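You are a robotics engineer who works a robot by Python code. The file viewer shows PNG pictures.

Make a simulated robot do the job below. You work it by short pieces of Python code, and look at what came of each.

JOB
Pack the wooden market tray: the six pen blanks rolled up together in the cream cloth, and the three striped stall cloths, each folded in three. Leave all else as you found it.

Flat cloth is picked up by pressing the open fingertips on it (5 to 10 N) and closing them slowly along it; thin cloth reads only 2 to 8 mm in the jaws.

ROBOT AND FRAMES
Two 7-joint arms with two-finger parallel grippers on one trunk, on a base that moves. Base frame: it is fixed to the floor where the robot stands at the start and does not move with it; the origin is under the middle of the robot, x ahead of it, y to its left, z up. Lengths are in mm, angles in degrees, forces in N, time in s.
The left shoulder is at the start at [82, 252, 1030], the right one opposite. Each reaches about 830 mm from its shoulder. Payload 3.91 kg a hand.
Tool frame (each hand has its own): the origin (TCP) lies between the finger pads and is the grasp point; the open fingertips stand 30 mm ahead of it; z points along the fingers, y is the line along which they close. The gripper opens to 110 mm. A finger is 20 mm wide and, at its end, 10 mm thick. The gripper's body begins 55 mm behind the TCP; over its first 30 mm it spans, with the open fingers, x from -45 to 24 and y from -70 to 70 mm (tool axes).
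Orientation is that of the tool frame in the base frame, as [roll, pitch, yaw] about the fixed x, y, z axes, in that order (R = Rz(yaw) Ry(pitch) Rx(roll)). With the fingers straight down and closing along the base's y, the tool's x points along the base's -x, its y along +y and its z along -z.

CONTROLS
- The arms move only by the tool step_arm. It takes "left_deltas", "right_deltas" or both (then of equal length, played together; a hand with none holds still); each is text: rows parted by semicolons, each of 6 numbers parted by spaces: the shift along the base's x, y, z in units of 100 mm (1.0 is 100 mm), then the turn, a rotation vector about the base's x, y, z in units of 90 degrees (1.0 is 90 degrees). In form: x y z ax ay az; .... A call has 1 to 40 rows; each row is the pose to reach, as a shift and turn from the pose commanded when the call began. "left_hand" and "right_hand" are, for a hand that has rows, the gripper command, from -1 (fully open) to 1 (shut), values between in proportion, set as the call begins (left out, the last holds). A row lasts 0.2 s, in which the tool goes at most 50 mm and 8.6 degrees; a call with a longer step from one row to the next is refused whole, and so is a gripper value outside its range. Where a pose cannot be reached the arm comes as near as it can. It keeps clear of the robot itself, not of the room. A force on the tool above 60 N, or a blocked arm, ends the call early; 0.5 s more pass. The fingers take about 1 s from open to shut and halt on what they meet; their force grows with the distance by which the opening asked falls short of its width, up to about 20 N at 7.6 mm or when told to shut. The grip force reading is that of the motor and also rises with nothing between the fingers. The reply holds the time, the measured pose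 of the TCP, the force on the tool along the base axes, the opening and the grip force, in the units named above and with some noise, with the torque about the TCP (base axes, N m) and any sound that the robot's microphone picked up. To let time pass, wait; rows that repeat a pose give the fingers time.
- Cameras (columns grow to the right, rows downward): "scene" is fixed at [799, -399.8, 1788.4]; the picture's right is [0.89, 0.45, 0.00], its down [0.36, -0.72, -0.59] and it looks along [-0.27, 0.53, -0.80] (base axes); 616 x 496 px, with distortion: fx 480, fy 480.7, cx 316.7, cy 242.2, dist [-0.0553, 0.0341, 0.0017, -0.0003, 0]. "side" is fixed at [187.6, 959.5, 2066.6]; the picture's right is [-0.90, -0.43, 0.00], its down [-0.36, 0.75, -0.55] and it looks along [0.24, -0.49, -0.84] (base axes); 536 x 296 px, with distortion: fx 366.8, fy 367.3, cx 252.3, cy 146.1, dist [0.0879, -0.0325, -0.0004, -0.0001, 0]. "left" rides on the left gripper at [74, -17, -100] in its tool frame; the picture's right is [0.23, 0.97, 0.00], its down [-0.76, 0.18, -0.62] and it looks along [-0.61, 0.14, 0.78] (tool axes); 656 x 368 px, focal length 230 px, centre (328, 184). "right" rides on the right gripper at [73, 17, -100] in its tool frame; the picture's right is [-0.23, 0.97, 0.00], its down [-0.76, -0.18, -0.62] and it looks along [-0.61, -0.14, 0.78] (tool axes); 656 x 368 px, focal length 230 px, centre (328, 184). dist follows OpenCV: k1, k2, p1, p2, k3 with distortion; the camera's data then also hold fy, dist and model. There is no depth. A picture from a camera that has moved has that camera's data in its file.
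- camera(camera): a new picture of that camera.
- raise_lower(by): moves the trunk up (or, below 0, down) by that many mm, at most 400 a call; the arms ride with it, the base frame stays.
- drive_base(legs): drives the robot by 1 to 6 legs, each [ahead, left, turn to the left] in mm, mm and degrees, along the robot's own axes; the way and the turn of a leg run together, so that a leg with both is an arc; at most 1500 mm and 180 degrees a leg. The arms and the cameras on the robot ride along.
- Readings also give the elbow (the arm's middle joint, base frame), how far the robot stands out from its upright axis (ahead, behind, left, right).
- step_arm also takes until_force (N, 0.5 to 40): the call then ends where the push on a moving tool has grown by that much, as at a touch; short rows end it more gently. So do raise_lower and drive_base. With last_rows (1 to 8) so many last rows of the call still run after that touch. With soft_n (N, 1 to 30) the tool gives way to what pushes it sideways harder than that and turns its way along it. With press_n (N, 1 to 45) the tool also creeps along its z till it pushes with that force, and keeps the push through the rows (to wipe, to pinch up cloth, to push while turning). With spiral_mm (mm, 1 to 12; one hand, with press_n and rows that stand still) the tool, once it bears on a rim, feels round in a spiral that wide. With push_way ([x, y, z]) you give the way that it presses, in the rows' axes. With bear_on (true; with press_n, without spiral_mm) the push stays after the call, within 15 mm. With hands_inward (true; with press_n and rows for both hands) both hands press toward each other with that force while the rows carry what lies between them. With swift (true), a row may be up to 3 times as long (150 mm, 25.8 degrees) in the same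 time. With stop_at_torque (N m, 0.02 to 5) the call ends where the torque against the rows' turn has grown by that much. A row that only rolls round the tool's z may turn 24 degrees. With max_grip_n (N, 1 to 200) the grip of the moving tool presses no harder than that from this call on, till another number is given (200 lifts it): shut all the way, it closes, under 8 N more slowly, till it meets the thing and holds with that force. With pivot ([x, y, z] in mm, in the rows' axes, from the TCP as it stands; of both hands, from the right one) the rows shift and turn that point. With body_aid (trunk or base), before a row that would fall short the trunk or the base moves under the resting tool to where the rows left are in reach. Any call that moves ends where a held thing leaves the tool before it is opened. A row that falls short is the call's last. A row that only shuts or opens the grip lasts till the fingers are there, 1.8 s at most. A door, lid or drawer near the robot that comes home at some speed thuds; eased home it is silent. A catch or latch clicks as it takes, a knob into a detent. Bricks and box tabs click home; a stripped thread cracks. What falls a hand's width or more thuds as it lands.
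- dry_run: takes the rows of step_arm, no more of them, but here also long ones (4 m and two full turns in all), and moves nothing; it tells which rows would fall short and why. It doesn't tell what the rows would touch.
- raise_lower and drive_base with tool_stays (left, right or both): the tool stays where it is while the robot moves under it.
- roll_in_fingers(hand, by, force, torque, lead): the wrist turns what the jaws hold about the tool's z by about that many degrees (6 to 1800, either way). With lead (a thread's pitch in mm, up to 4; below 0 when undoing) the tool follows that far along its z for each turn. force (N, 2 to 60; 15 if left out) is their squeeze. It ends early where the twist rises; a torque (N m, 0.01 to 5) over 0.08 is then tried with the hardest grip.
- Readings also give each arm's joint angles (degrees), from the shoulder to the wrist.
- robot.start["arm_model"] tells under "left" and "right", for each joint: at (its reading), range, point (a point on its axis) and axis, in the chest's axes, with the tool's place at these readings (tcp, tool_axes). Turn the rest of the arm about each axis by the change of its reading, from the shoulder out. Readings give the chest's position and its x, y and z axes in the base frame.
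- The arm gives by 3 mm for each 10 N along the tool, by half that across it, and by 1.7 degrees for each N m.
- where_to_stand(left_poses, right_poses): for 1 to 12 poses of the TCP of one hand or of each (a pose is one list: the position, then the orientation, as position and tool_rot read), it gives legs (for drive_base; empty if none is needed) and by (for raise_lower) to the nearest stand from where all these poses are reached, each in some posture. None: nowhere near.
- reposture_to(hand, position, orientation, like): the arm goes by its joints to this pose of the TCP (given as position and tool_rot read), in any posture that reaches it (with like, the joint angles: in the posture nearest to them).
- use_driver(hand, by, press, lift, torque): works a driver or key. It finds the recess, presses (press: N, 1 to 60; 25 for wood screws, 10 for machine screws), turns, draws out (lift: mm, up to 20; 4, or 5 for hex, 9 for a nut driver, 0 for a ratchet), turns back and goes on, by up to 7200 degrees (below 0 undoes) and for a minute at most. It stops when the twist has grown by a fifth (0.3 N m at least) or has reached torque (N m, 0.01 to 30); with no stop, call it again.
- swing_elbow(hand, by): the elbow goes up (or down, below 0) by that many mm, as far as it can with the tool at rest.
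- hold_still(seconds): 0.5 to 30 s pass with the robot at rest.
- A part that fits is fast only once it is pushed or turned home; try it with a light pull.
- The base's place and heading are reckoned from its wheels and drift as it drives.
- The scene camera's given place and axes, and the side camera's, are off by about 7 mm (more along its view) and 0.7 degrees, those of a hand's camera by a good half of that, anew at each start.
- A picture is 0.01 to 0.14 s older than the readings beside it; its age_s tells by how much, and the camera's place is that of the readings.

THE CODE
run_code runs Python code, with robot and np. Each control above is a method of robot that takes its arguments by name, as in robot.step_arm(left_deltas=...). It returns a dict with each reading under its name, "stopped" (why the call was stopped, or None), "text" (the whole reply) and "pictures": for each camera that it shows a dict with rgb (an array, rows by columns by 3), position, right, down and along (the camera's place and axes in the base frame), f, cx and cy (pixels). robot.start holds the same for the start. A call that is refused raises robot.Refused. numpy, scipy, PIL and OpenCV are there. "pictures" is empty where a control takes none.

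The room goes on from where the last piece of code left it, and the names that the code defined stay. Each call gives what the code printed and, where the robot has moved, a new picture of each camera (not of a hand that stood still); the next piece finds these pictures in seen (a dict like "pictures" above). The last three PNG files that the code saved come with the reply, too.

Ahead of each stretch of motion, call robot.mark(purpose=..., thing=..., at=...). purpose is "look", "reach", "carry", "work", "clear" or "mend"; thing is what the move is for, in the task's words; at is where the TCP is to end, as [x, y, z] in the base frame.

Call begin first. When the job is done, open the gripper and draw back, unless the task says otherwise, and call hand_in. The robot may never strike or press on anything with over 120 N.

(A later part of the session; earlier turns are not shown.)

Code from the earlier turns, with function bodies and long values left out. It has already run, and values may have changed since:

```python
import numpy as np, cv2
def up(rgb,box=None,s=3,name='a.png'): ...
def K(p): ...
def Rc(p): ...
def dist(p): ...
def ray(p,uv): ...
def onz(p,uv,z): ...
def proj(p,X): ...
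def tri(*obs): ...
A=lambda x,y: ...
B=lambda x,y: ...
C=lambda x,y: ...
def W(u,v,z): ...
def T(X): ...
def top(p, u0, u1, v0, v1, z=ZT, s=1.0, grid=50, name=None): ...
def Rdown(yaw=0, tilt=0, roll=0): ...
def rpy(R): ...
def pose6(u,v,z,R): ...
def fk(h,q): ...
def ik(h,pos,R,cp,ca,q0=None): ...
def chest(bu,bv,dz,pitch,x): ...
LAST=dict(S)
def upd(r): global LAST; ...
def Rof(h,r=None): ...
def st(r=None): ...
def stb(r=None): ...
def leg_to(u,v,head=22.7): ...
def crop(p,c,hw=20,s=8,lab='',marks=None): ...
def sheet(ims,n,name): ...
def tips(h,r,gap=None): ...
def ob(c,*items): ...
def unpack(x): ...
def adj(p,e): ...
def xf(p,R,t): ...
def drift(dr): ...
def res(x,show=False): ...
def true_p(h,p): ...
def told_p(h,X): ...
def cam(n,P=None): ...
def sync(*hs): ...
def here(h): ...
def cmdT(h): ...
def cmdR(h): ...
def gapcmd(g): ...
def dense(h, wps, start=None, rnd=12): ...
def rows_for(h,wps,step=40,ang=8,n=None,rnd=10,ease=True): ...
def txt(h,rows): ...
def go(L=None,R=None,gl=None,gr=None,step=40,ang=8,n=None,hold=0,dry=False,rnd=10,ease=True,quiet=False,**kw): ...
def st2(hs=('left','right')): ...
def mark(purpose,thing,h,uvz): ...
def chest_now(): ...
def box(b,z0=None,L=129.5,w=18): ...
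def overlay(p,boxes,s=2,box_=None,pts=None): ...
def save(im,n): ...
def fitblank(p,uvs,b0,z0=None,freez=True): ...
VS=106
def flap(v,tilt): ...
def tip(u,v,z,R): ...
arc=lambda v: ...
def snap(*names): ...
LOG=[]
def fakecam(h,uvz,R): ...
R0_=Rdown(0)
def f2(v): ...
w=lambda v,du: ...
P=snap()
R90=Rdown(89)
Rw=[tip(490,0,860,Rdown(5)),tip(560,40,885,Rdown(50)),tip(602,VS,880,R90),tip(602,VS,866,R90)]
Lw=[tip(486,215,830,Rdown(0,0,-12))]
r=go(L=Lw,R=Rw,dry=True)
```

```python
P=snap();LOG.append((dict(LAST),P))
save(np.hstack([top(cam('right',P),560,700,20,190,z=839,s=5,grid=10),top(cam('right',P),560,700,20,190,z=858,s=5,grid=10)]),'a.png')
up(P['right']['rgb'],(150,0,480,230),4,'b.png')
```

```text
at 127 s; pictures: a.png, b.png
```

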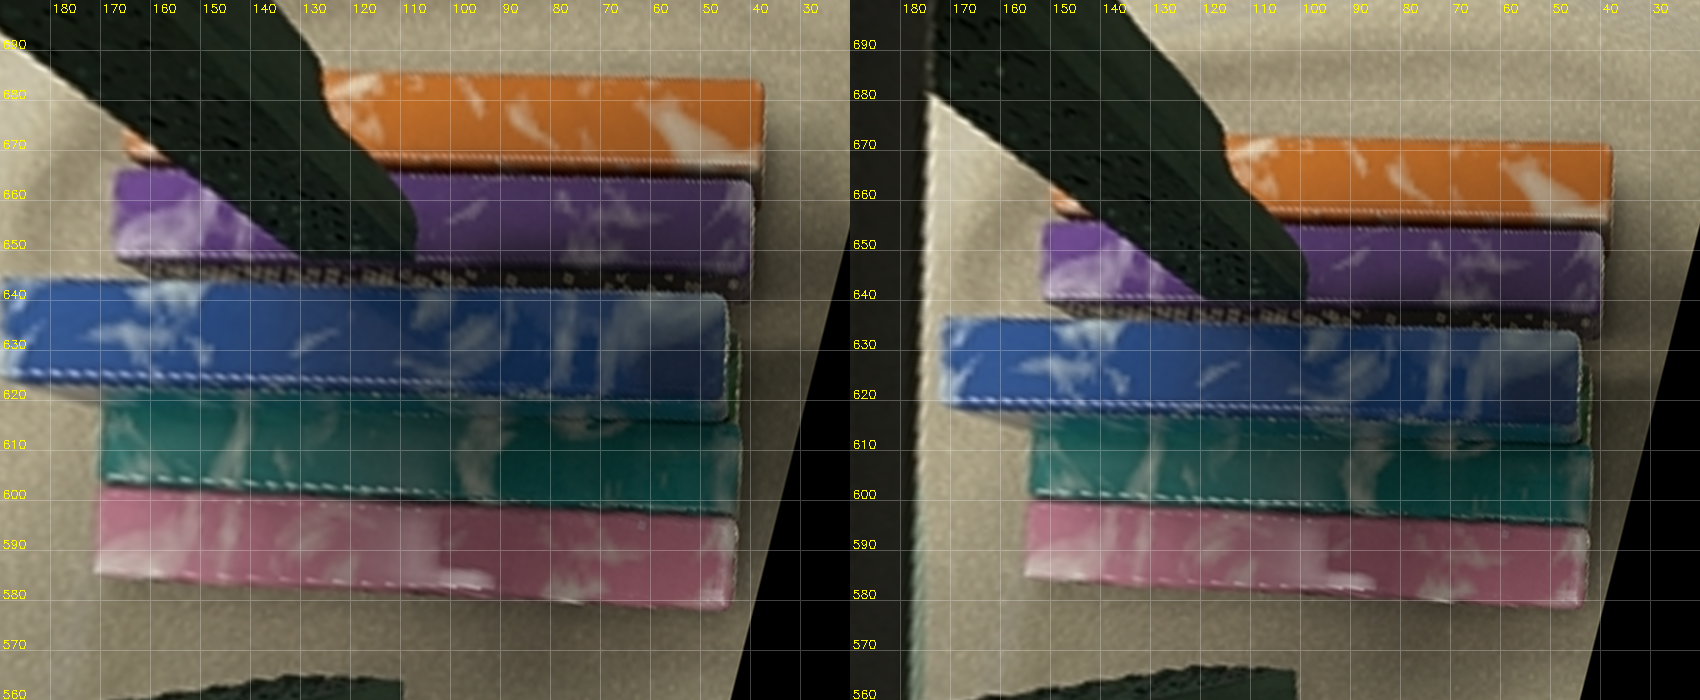

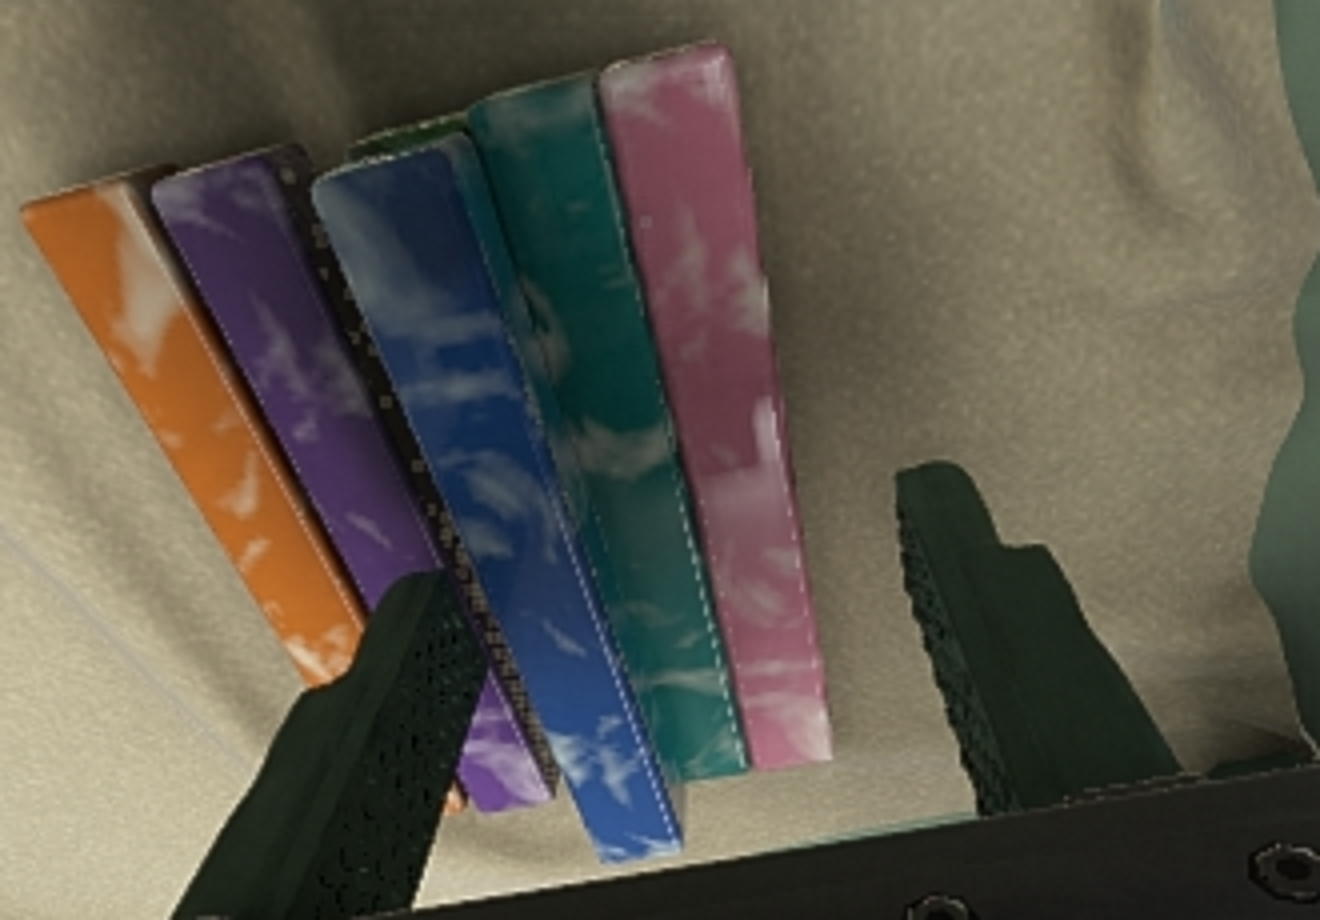

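```python
R88=Rdown(88.3)
go(R=[tip(602,VS,852,R88),tip(602,VS,829,R88)],step=5,ease=False,until_force=5,rnd=0)
```

```text
t 129.3 stopped stopped in row 7 (right hand): the force on the tool changed by as much as was asked; the commanded pose now lies on the row's line, as far along as the tool got ["right joints allow a turn about the tool's z of: [190.0, -180.0]", "stopped in row 7 (right hand): the force on the tool changed by as much as was asked; the commanded pose now lies on the row's line, as far along as the tool got"]
  right [602.2 106.6 871. ] F [0.2 0.3 0.5] gap 69.9 gf 0.3 q [  95   13 -110  109   73  -72   12]
at 129 s; pictures: scene, right, side
```

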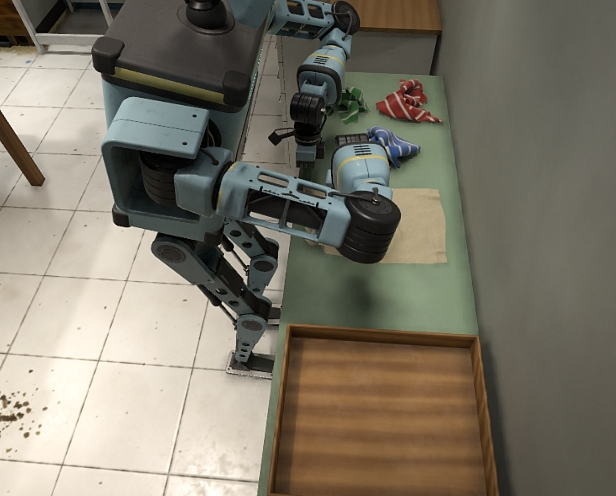

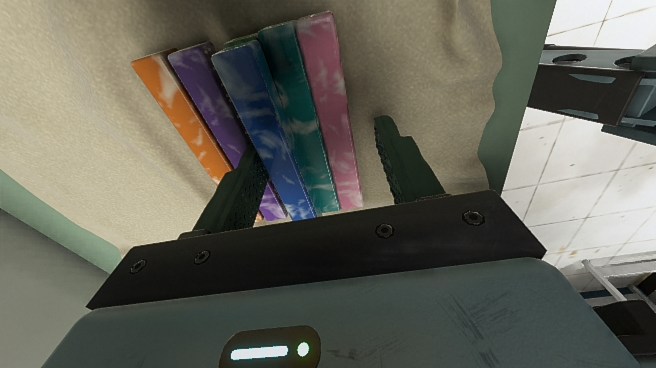

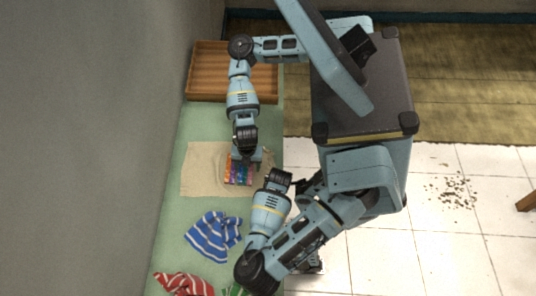

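```python
a=cmdT('right')
go(R=[(a+[2,0,0],None),(a+[10,0,0],None)],n=5,ease=False,press_n=2.5,rnd=0)
go(R=[tip(610,VS,848,R88),tip(603.5,VS,848,R88),tip(603.5,VS,829,R88)],step=5,ease=False,until_force=5,rnd=0)
```

```text
t 130.7 stopped None ["right joints allow a turn about the tool's z of: [190.0, -180.0]"]
  right [612.  107.2 871.3] F [-0.6  0.   0.8] gap 69.7 gf 0.0 q [  95   13 -110  107   74  -72   10]
t 132.5 stopped None ["right joints allow a turn about the tool's z of: [190.0, -190.0]"]
  right [603.5 105.3 858.3] F [-0.1 -0.1  0.3] gap 69.7 gf 0.1 q [  94   13 -111  108   72  -72   11]
at 133 s; pictures: scene, right, side
```

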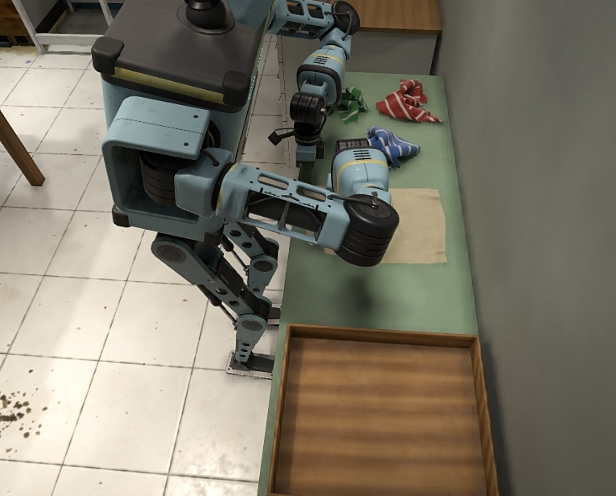

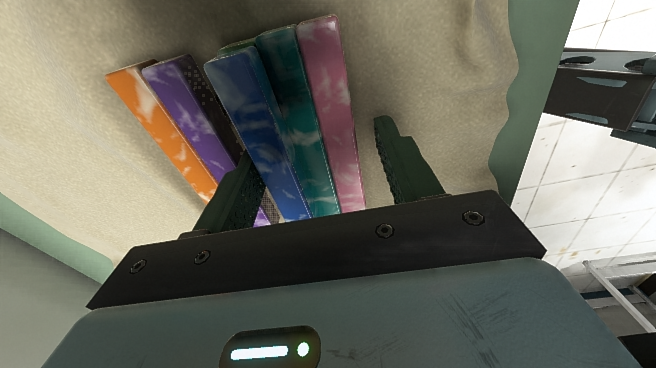

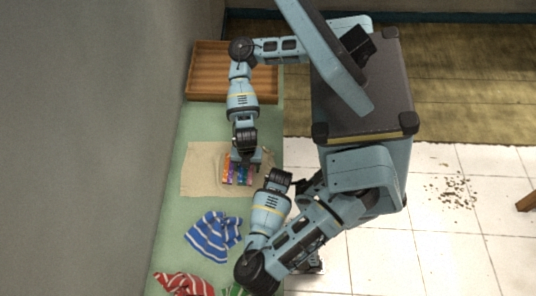

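```python
mark('mend','pen blanks','right',(643.5,VS,858))
go(R=[tip(608.5,VS,828.5,R88)],gr=0,n=2,hold=3,max_grip_n=20)
go(R=[tip(609,VS,832,R88),tip(640,VS,832,Rdown(90)),tip(643.5,VS,828.5,Rdown(90))],step=8,rnd=2)
go(R=[tip(650,VS,829,Rdown(90))],gr=80,n=4)
go(R=[tip(650,VS,868,Rdown(90)),tip(718,104,868,Rdown(90))],step=30,rnd=6)
```

```text
t 133.6 stopped None ["right joints allow a turn about the tool's z of: [190.0, -180.0]"]
  right [608.1 105.9 858.2] F [-0.3  0.2 -0.3] gap 55.9 gf 19.7 q [  94   13 -111  107   72  -72   10]
t 135.4 stopped None ["right joints allow a turn about the tool's z of: [200.0, -170.0]"]
  right [642.9 105.6 858.6] F [-0.9 -0.1  0.1] gap 55.9 gf 20.0 q [  94   13 -110  101   74  -71    2]
t 136.7 stopped None ["right joints allow a turn about the tool's z of: [200.0, -170.0]"]
  right [649.5 105.5 858.2] F [-0.4  0.2  0. ] gap 79.8 gf 0.0 q [  94   13 -109  100   75  -71    1]
t 138.1 stopped None ["right joints allow a turn about the tool's z of: [210.0, -160.0]"]
  right [717.6 103.9 897.7] F [ 0.1 -0.   0.1] gap 79.8 gf 0.1 q [  98   12 -105   89   83  -74  -12]
at 138 s; pictures: scene, right, side
```

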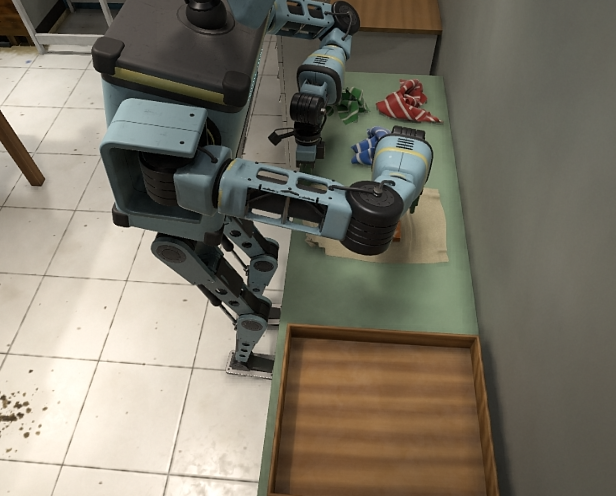

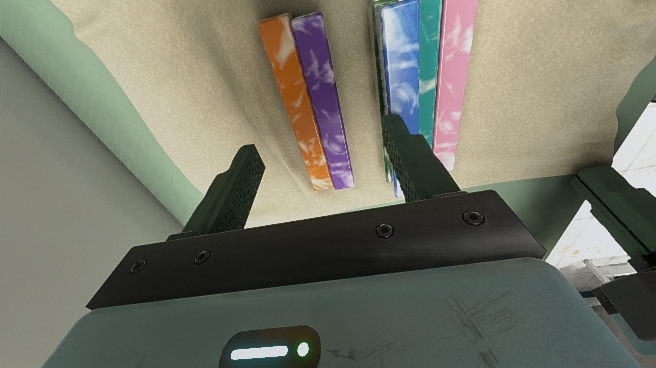

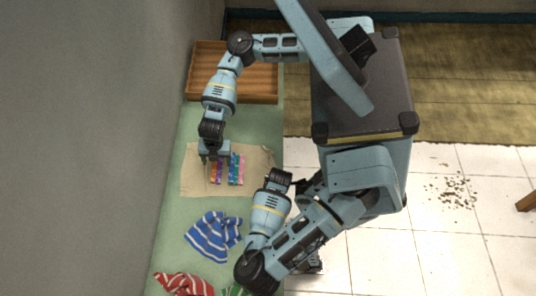

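```python
P=snap();LOG.append((dict(LAST),P))
save(np.hstack([top(cam('right',P),600,770,20,190,z=839,s=5,grid=10),top(cam('right',P),600,770,20,190,z=858,s=5,grid=10)]),'a.png')
save(np.hstack([top(cam('side',P),460,880,-50,270,z=839,s=2.4,grid=20),top(cam('scene',P),460,880,-50,270,z=839,s=2.4,grid=20)]),'b.png')
```

```text
at 138 s; pictures: a.png, b.png
```

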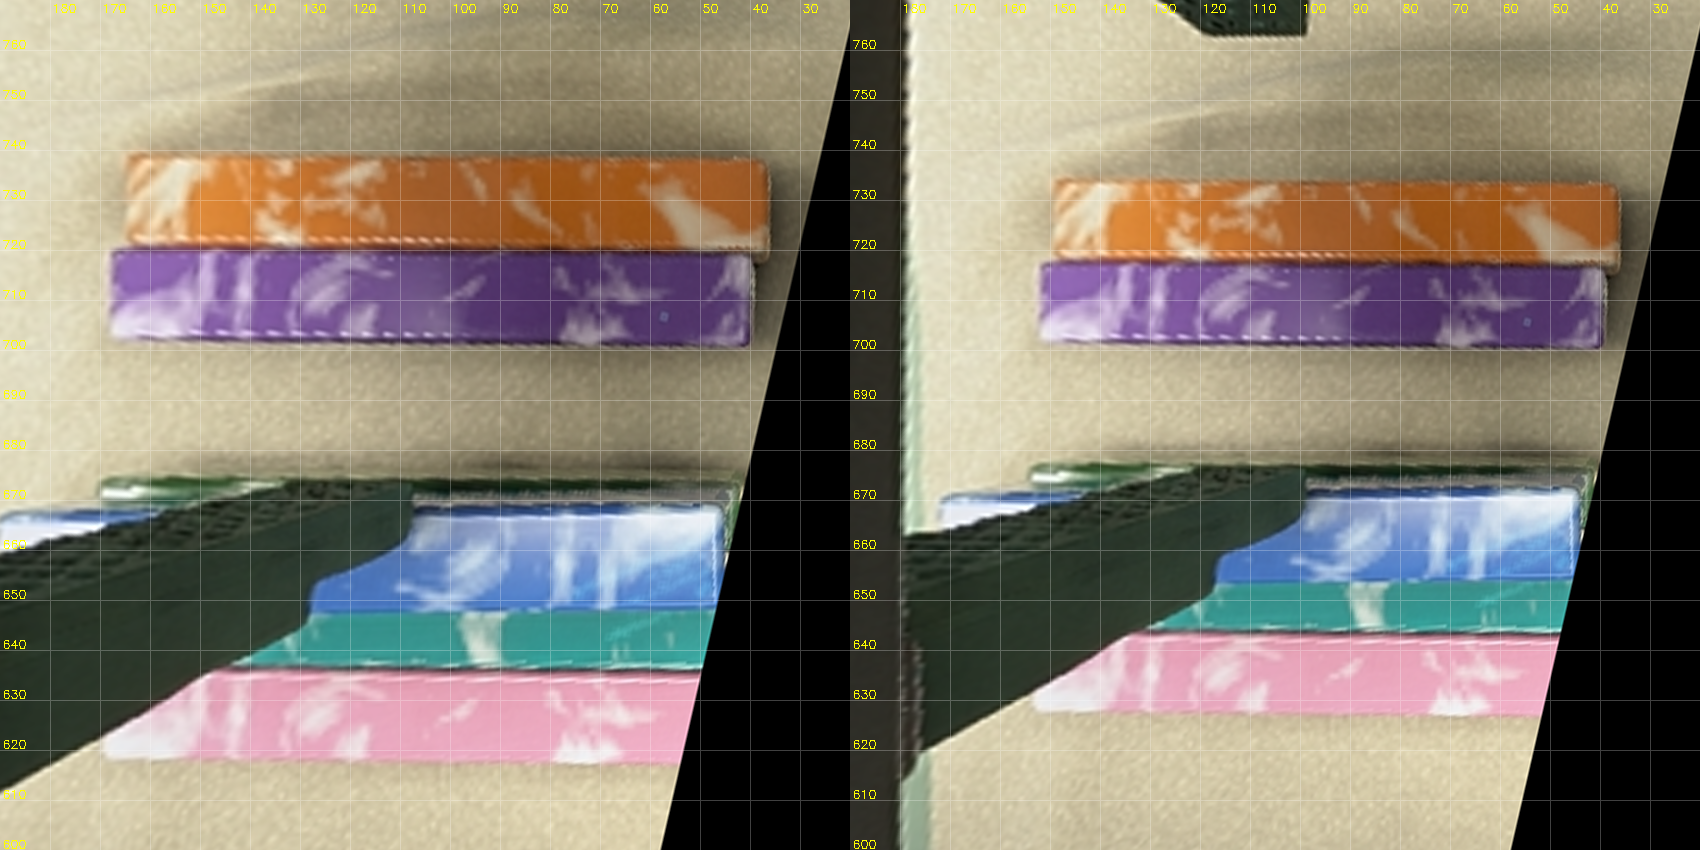

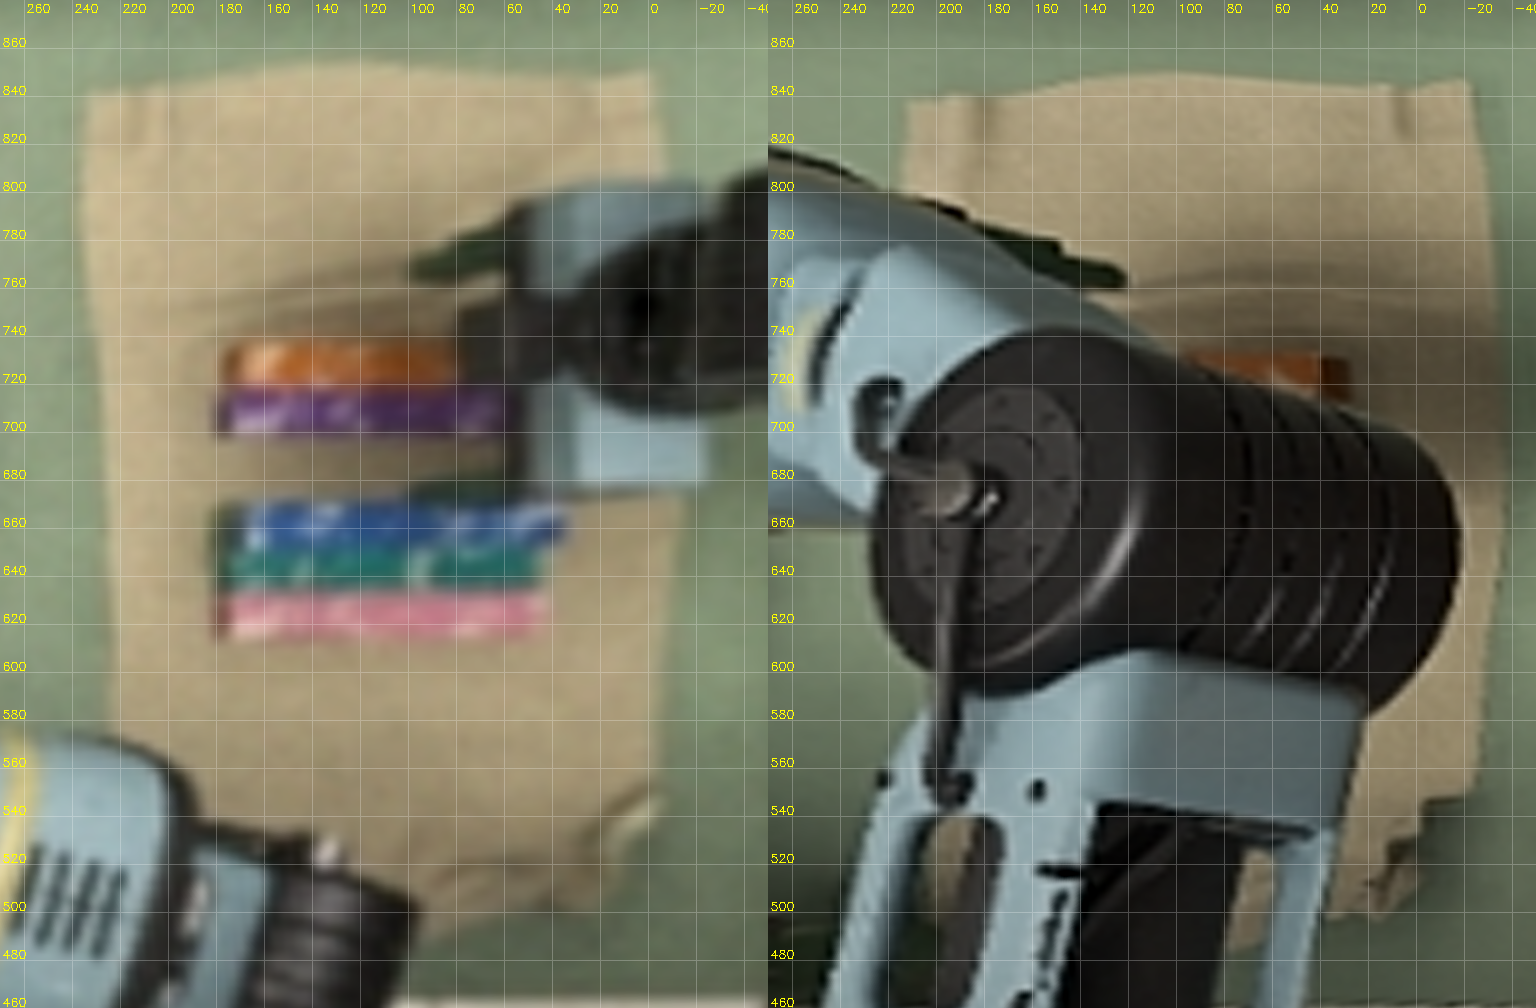

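```python
R9=Rdown(89.5)
mark('mend','pen blanks','right',(634.3,107,892))
go(R=[tip(720,102,862,R9)],gr=48,n=2,quiet=True)
go(R=[tip(720,102,832.5,R9)],step=12,quiet=True)
go(R=[],gr=0,n=4,max_grip_n=20)
go(R=[tip(720,102,880,R9),tip(633.5,107,882,R9),tip(634,107,863,R9)],step=25,rnd=6)
```

```text
t 145.8 stopped None ["right joints allow a turn about the tool's z of: [190.0, -160.0]"]
  right [719.8 101.5 861.5] F [-0.2  0.1  0.1] gap 37.0 gf 19.9 q [  95   11 -108   85   81  -70  -13]
t 148.1 stopped None ["right joints allow a turn about the tool's z of: [190.0, -180.0]"]
  right [633.7 106.3 892.2] F [ 0.1  0.1 -1. ] gap 37.0 gf 20.4 q [  98   14 -108  106   77  -74    5]
at 148 s; pictures: scene, right, side
```

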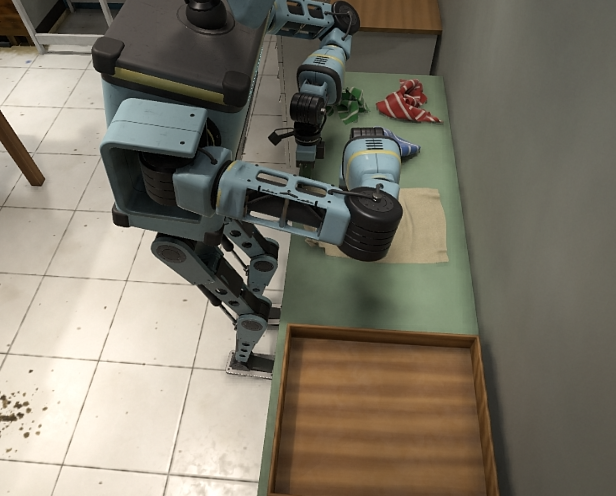

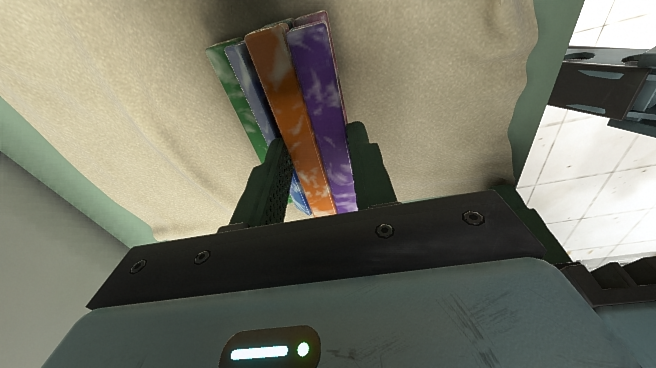

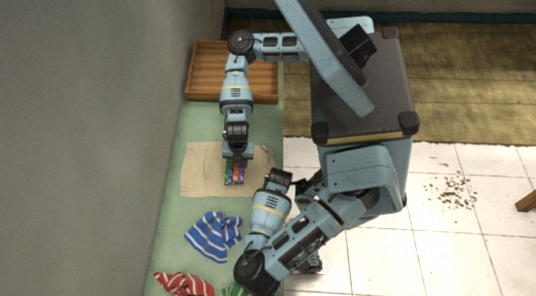

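```python
P=snap();LOG.append((dict(LAST),P))
save(np.hstack([top(cam('right',P),590,740,20,190,z=839,s=5,grid=10),top(cam('side',P),590,740,30,200,z=839,s=5,grid=10)]),'a.png')
up(P['right']['rgb'],(170,0,400,230),5,'b.png');up(P['side']['rgb'],(210,150,260,200),18,'c.png')
```

```text
at 151 s; pictures: a.png, b.png, c.png
```

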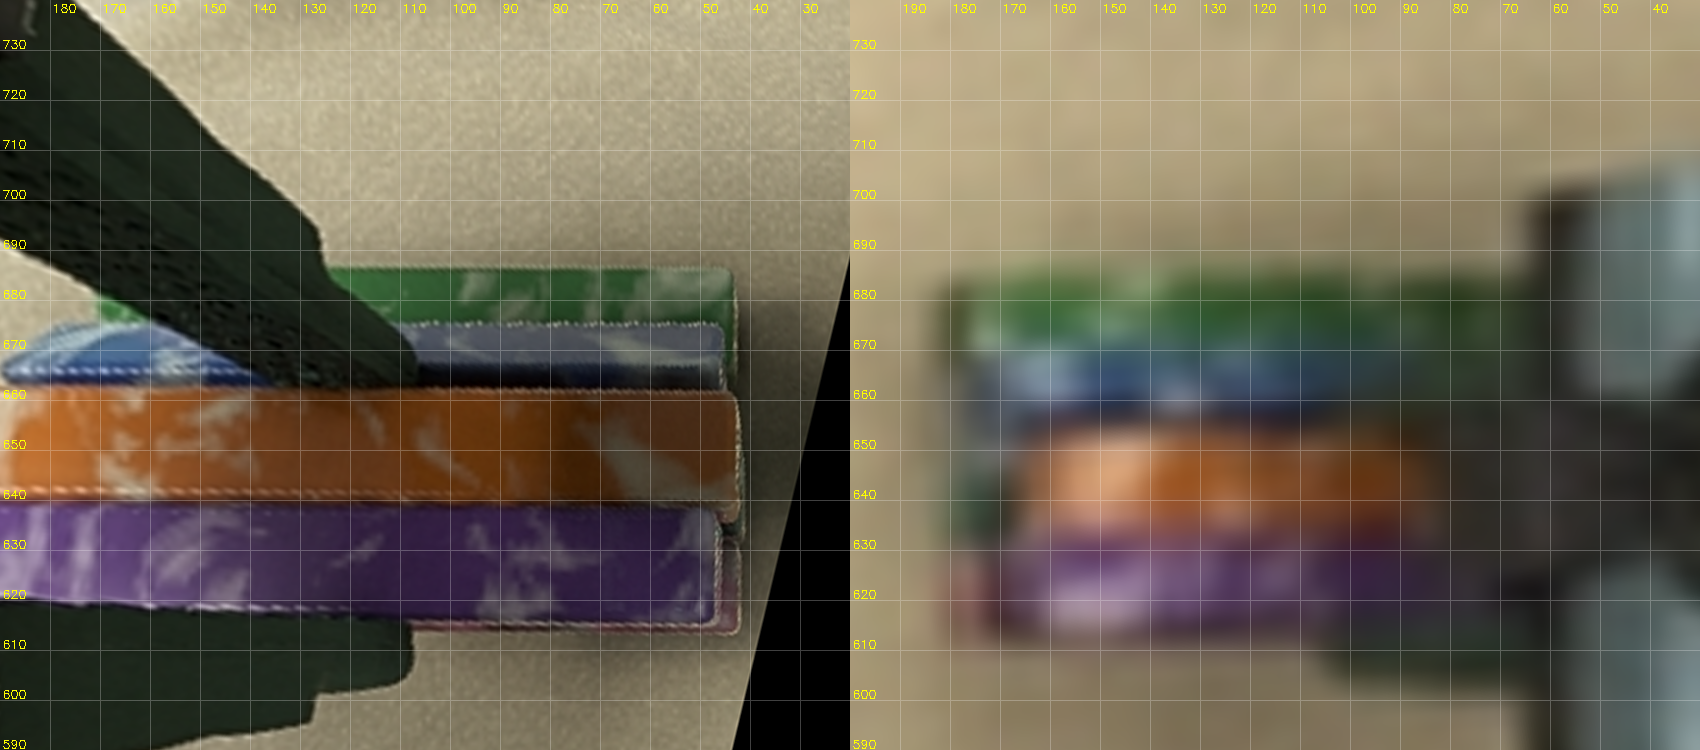

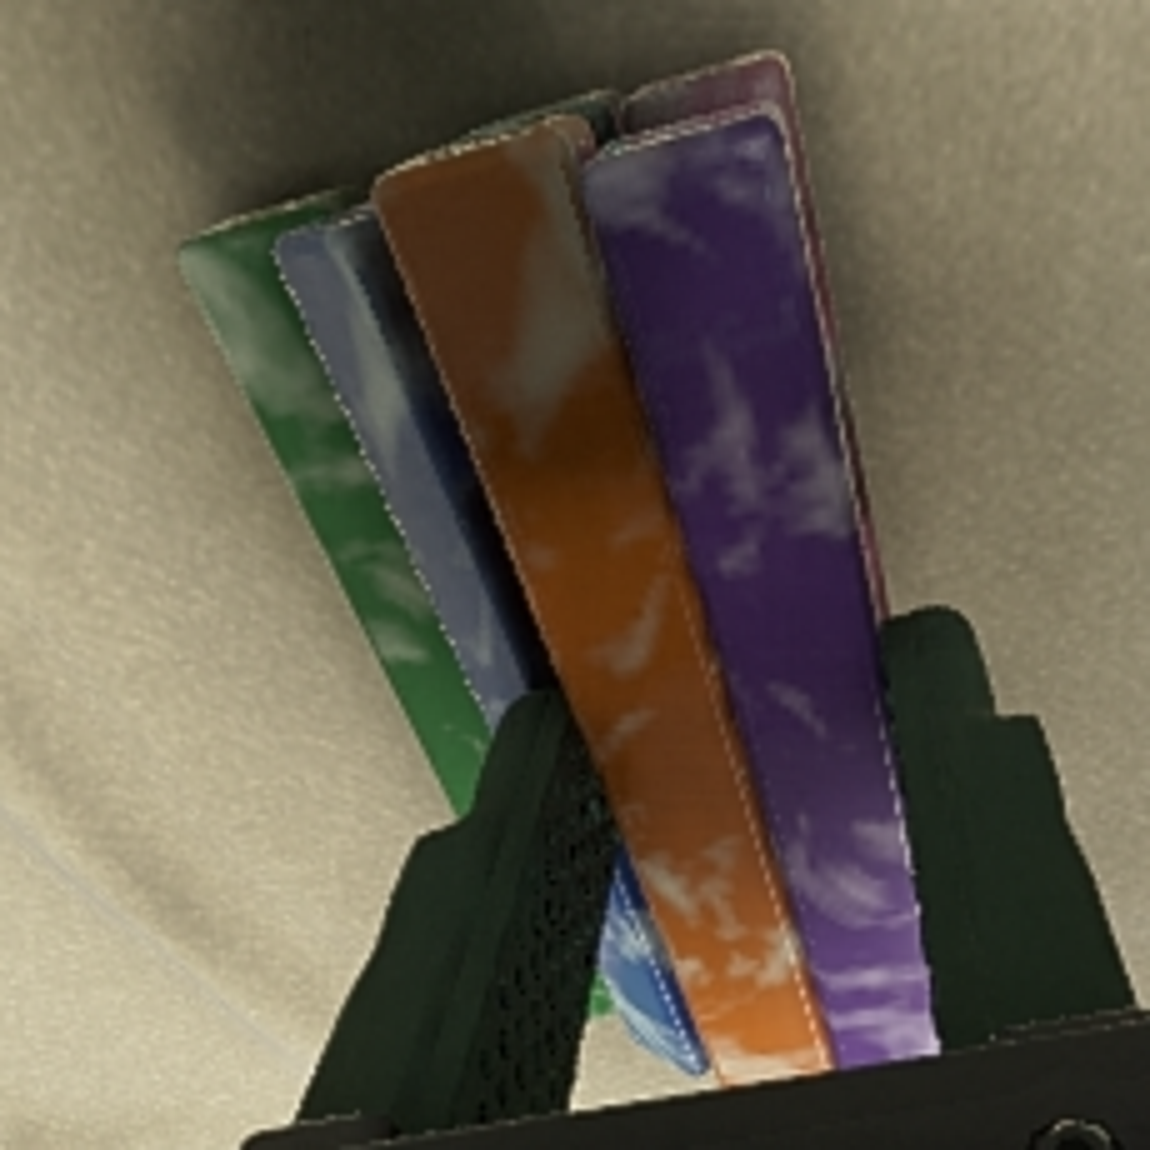

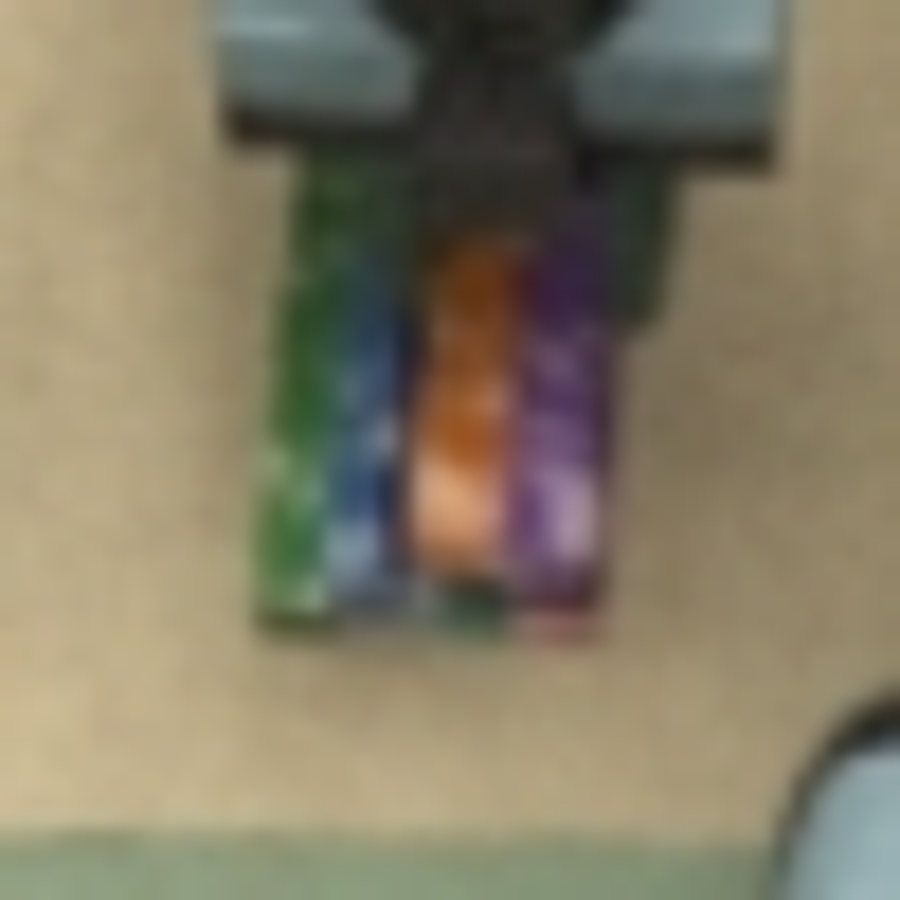

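```python
mark('mend','pen blanks','right',(652,107,882))
go(R=[tip(634,107,871,R9),tip(652,107,871,R9),tip(652,107,864,R9)],step=12,rnd=3,quiet=True)
go(R=[tip(652,107,850,R9)],step=3,ease=False,until_force=6)
```

```text
t 154.6 stopped stopped in row 5 (right hand): the force on the tool changed by as much as was asked; the commanded pose now lies on the row's line, as far along as the tool got ["right joints allow a turn about the tool's z of: [190.0, -170.0]", "stopped in row 5 (right hand): the force on the tool changed by as much as was asked; the commanded pose now lies on the row's line, as far along as the tool got"]
  right [652.  106.3 888. ] F [0.4 0.1 1. ] gap 37.0 gf 20.2 q [  97   14 -108  102   78  -73    1]
at 155 s; pictures: scene, right, side
```

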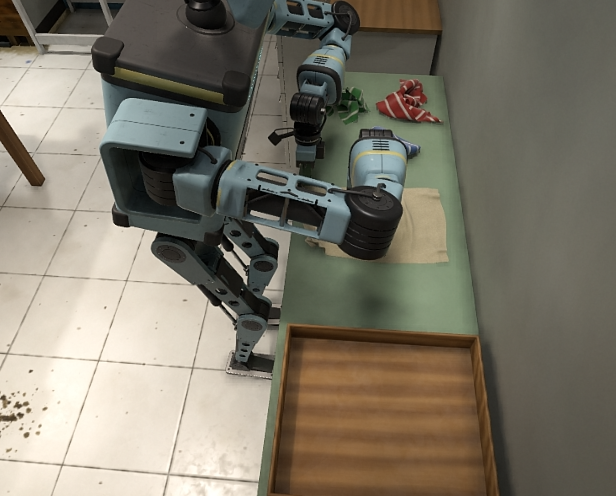

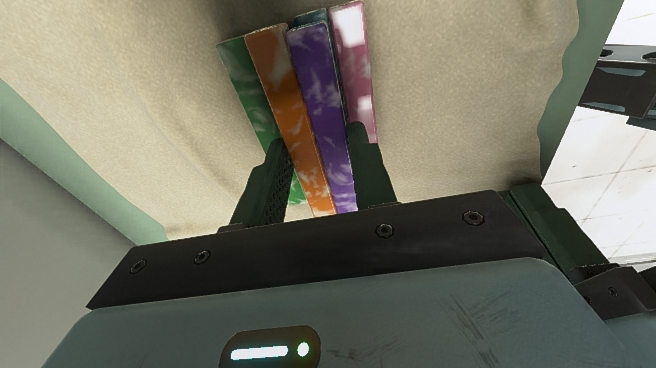

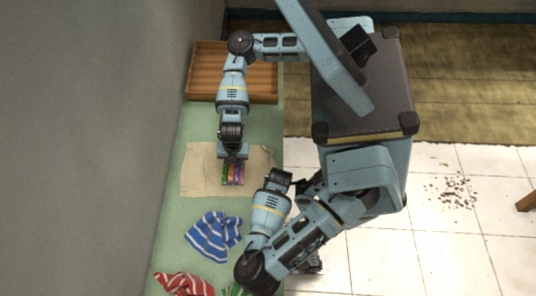

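```python
go(R=[],n=8,press_n=5)
P=snap();LOG.append((dict(LAST),P))
save(np.hstack([top(cam('right',P),590,740,20,190,z=839,s=5,grid=10),top(cam('side',P),590,740,30,200,z=839,s=5,grid=10)]),'a.png')
up(P['right']['rgb'],(170,0,400,230),5,'b.png');up(P['side']['rgb'],(210,150,260,200),18,'c.png')
```

```text
t 158.6 stopped None ["right joints allow a turn about the tool's z of: [190.0, -170.0]"]
  right [652.4 106.4 887.7] F [ 1.1 -0.3  5.1] gap 37.0 gf 20.0 q [  97   14 -108  102   78  -72    1]
at 160 s; pictures: scene, side, a.png, b.png, c.png
```

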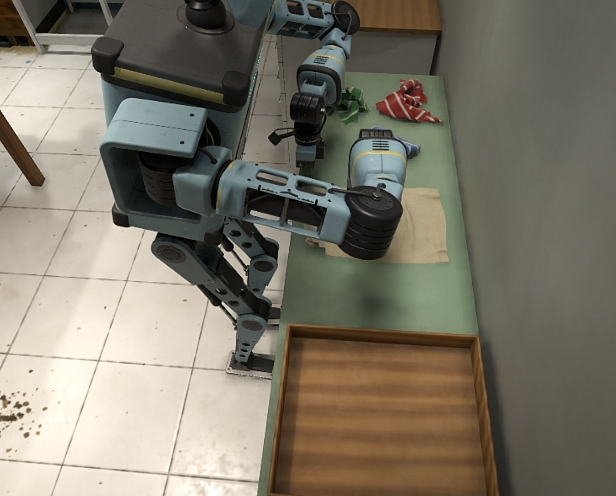

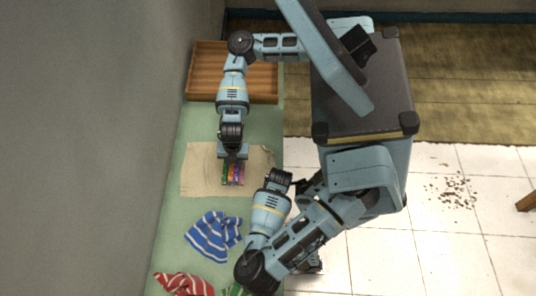

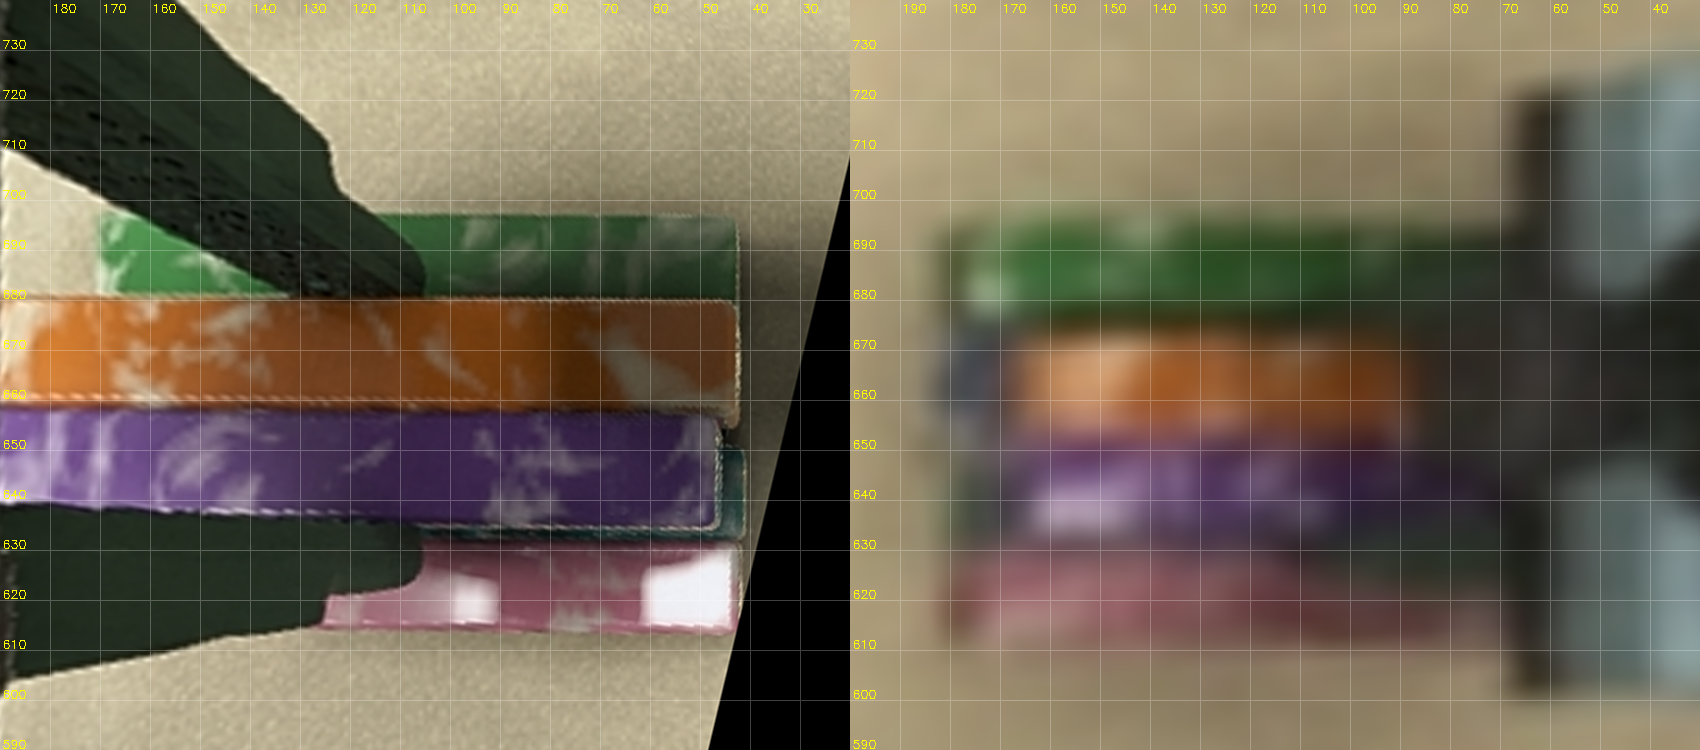

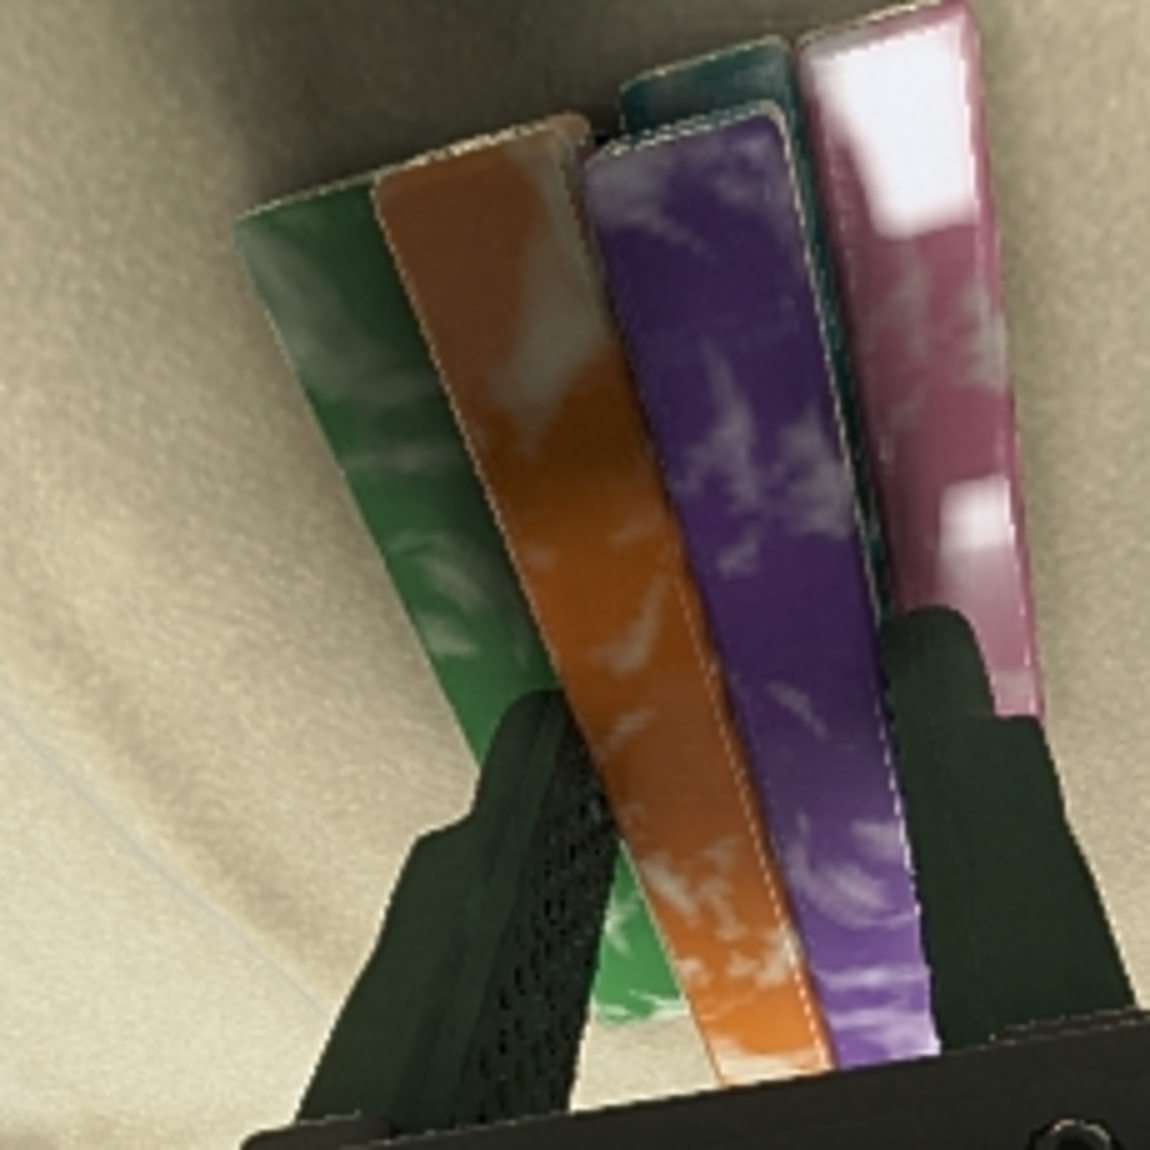

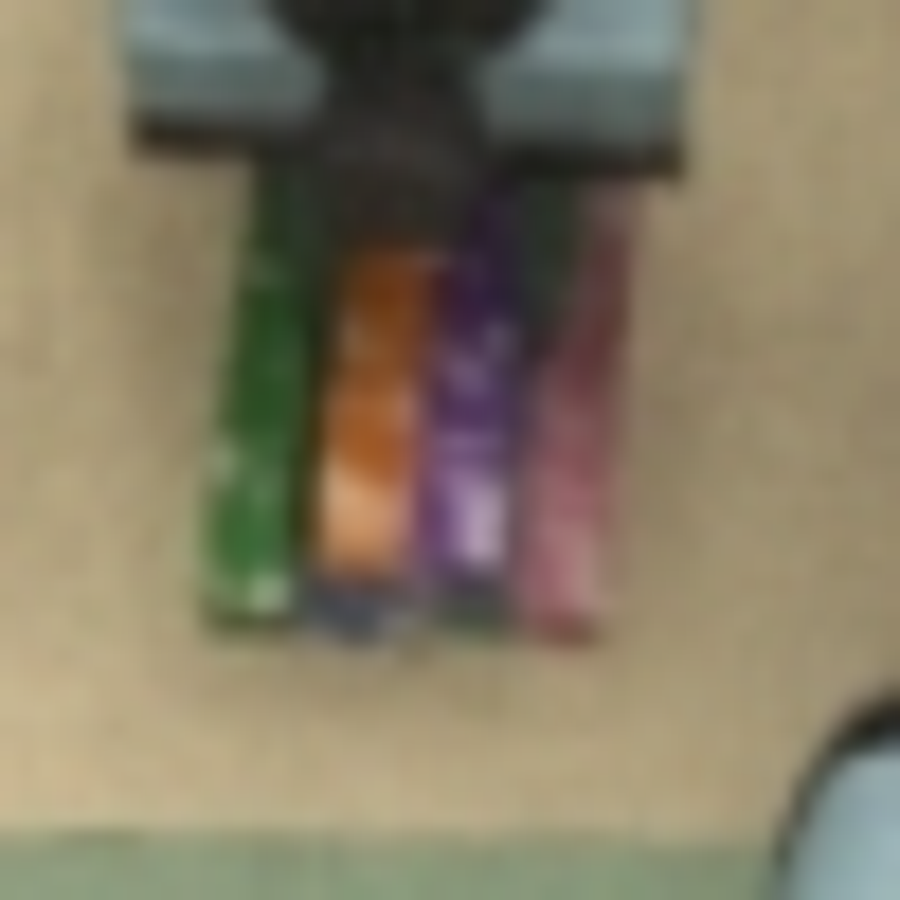

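```python
a=cmdT('right')
go(R=[(a+[-10,0,0],None)],n=6,hold=4,ease=False,press_n=3,rnd=0)
P=snap('right','side');LOG.append((dict(LAST),P))
save(np.hstack([top(cam('right',P),590,740,20,190,z=839,s=5,grid=10),top(cam('side',P),590,740,30,200,z=839,s=5,grid=10)]),'a.png')
```

```text
t 164.9 stopped None ["right joints allow a turn about the tool's z of: [190.0, -170.0]"]
  right [641.7 106.7 881.5] F [ 0.   0.1 -0.8] gap 37.0 gf 20.1 q [  96   14 -108  103   77  -72    3]
at 166 s; pictures: scene, right, side, a.png
```

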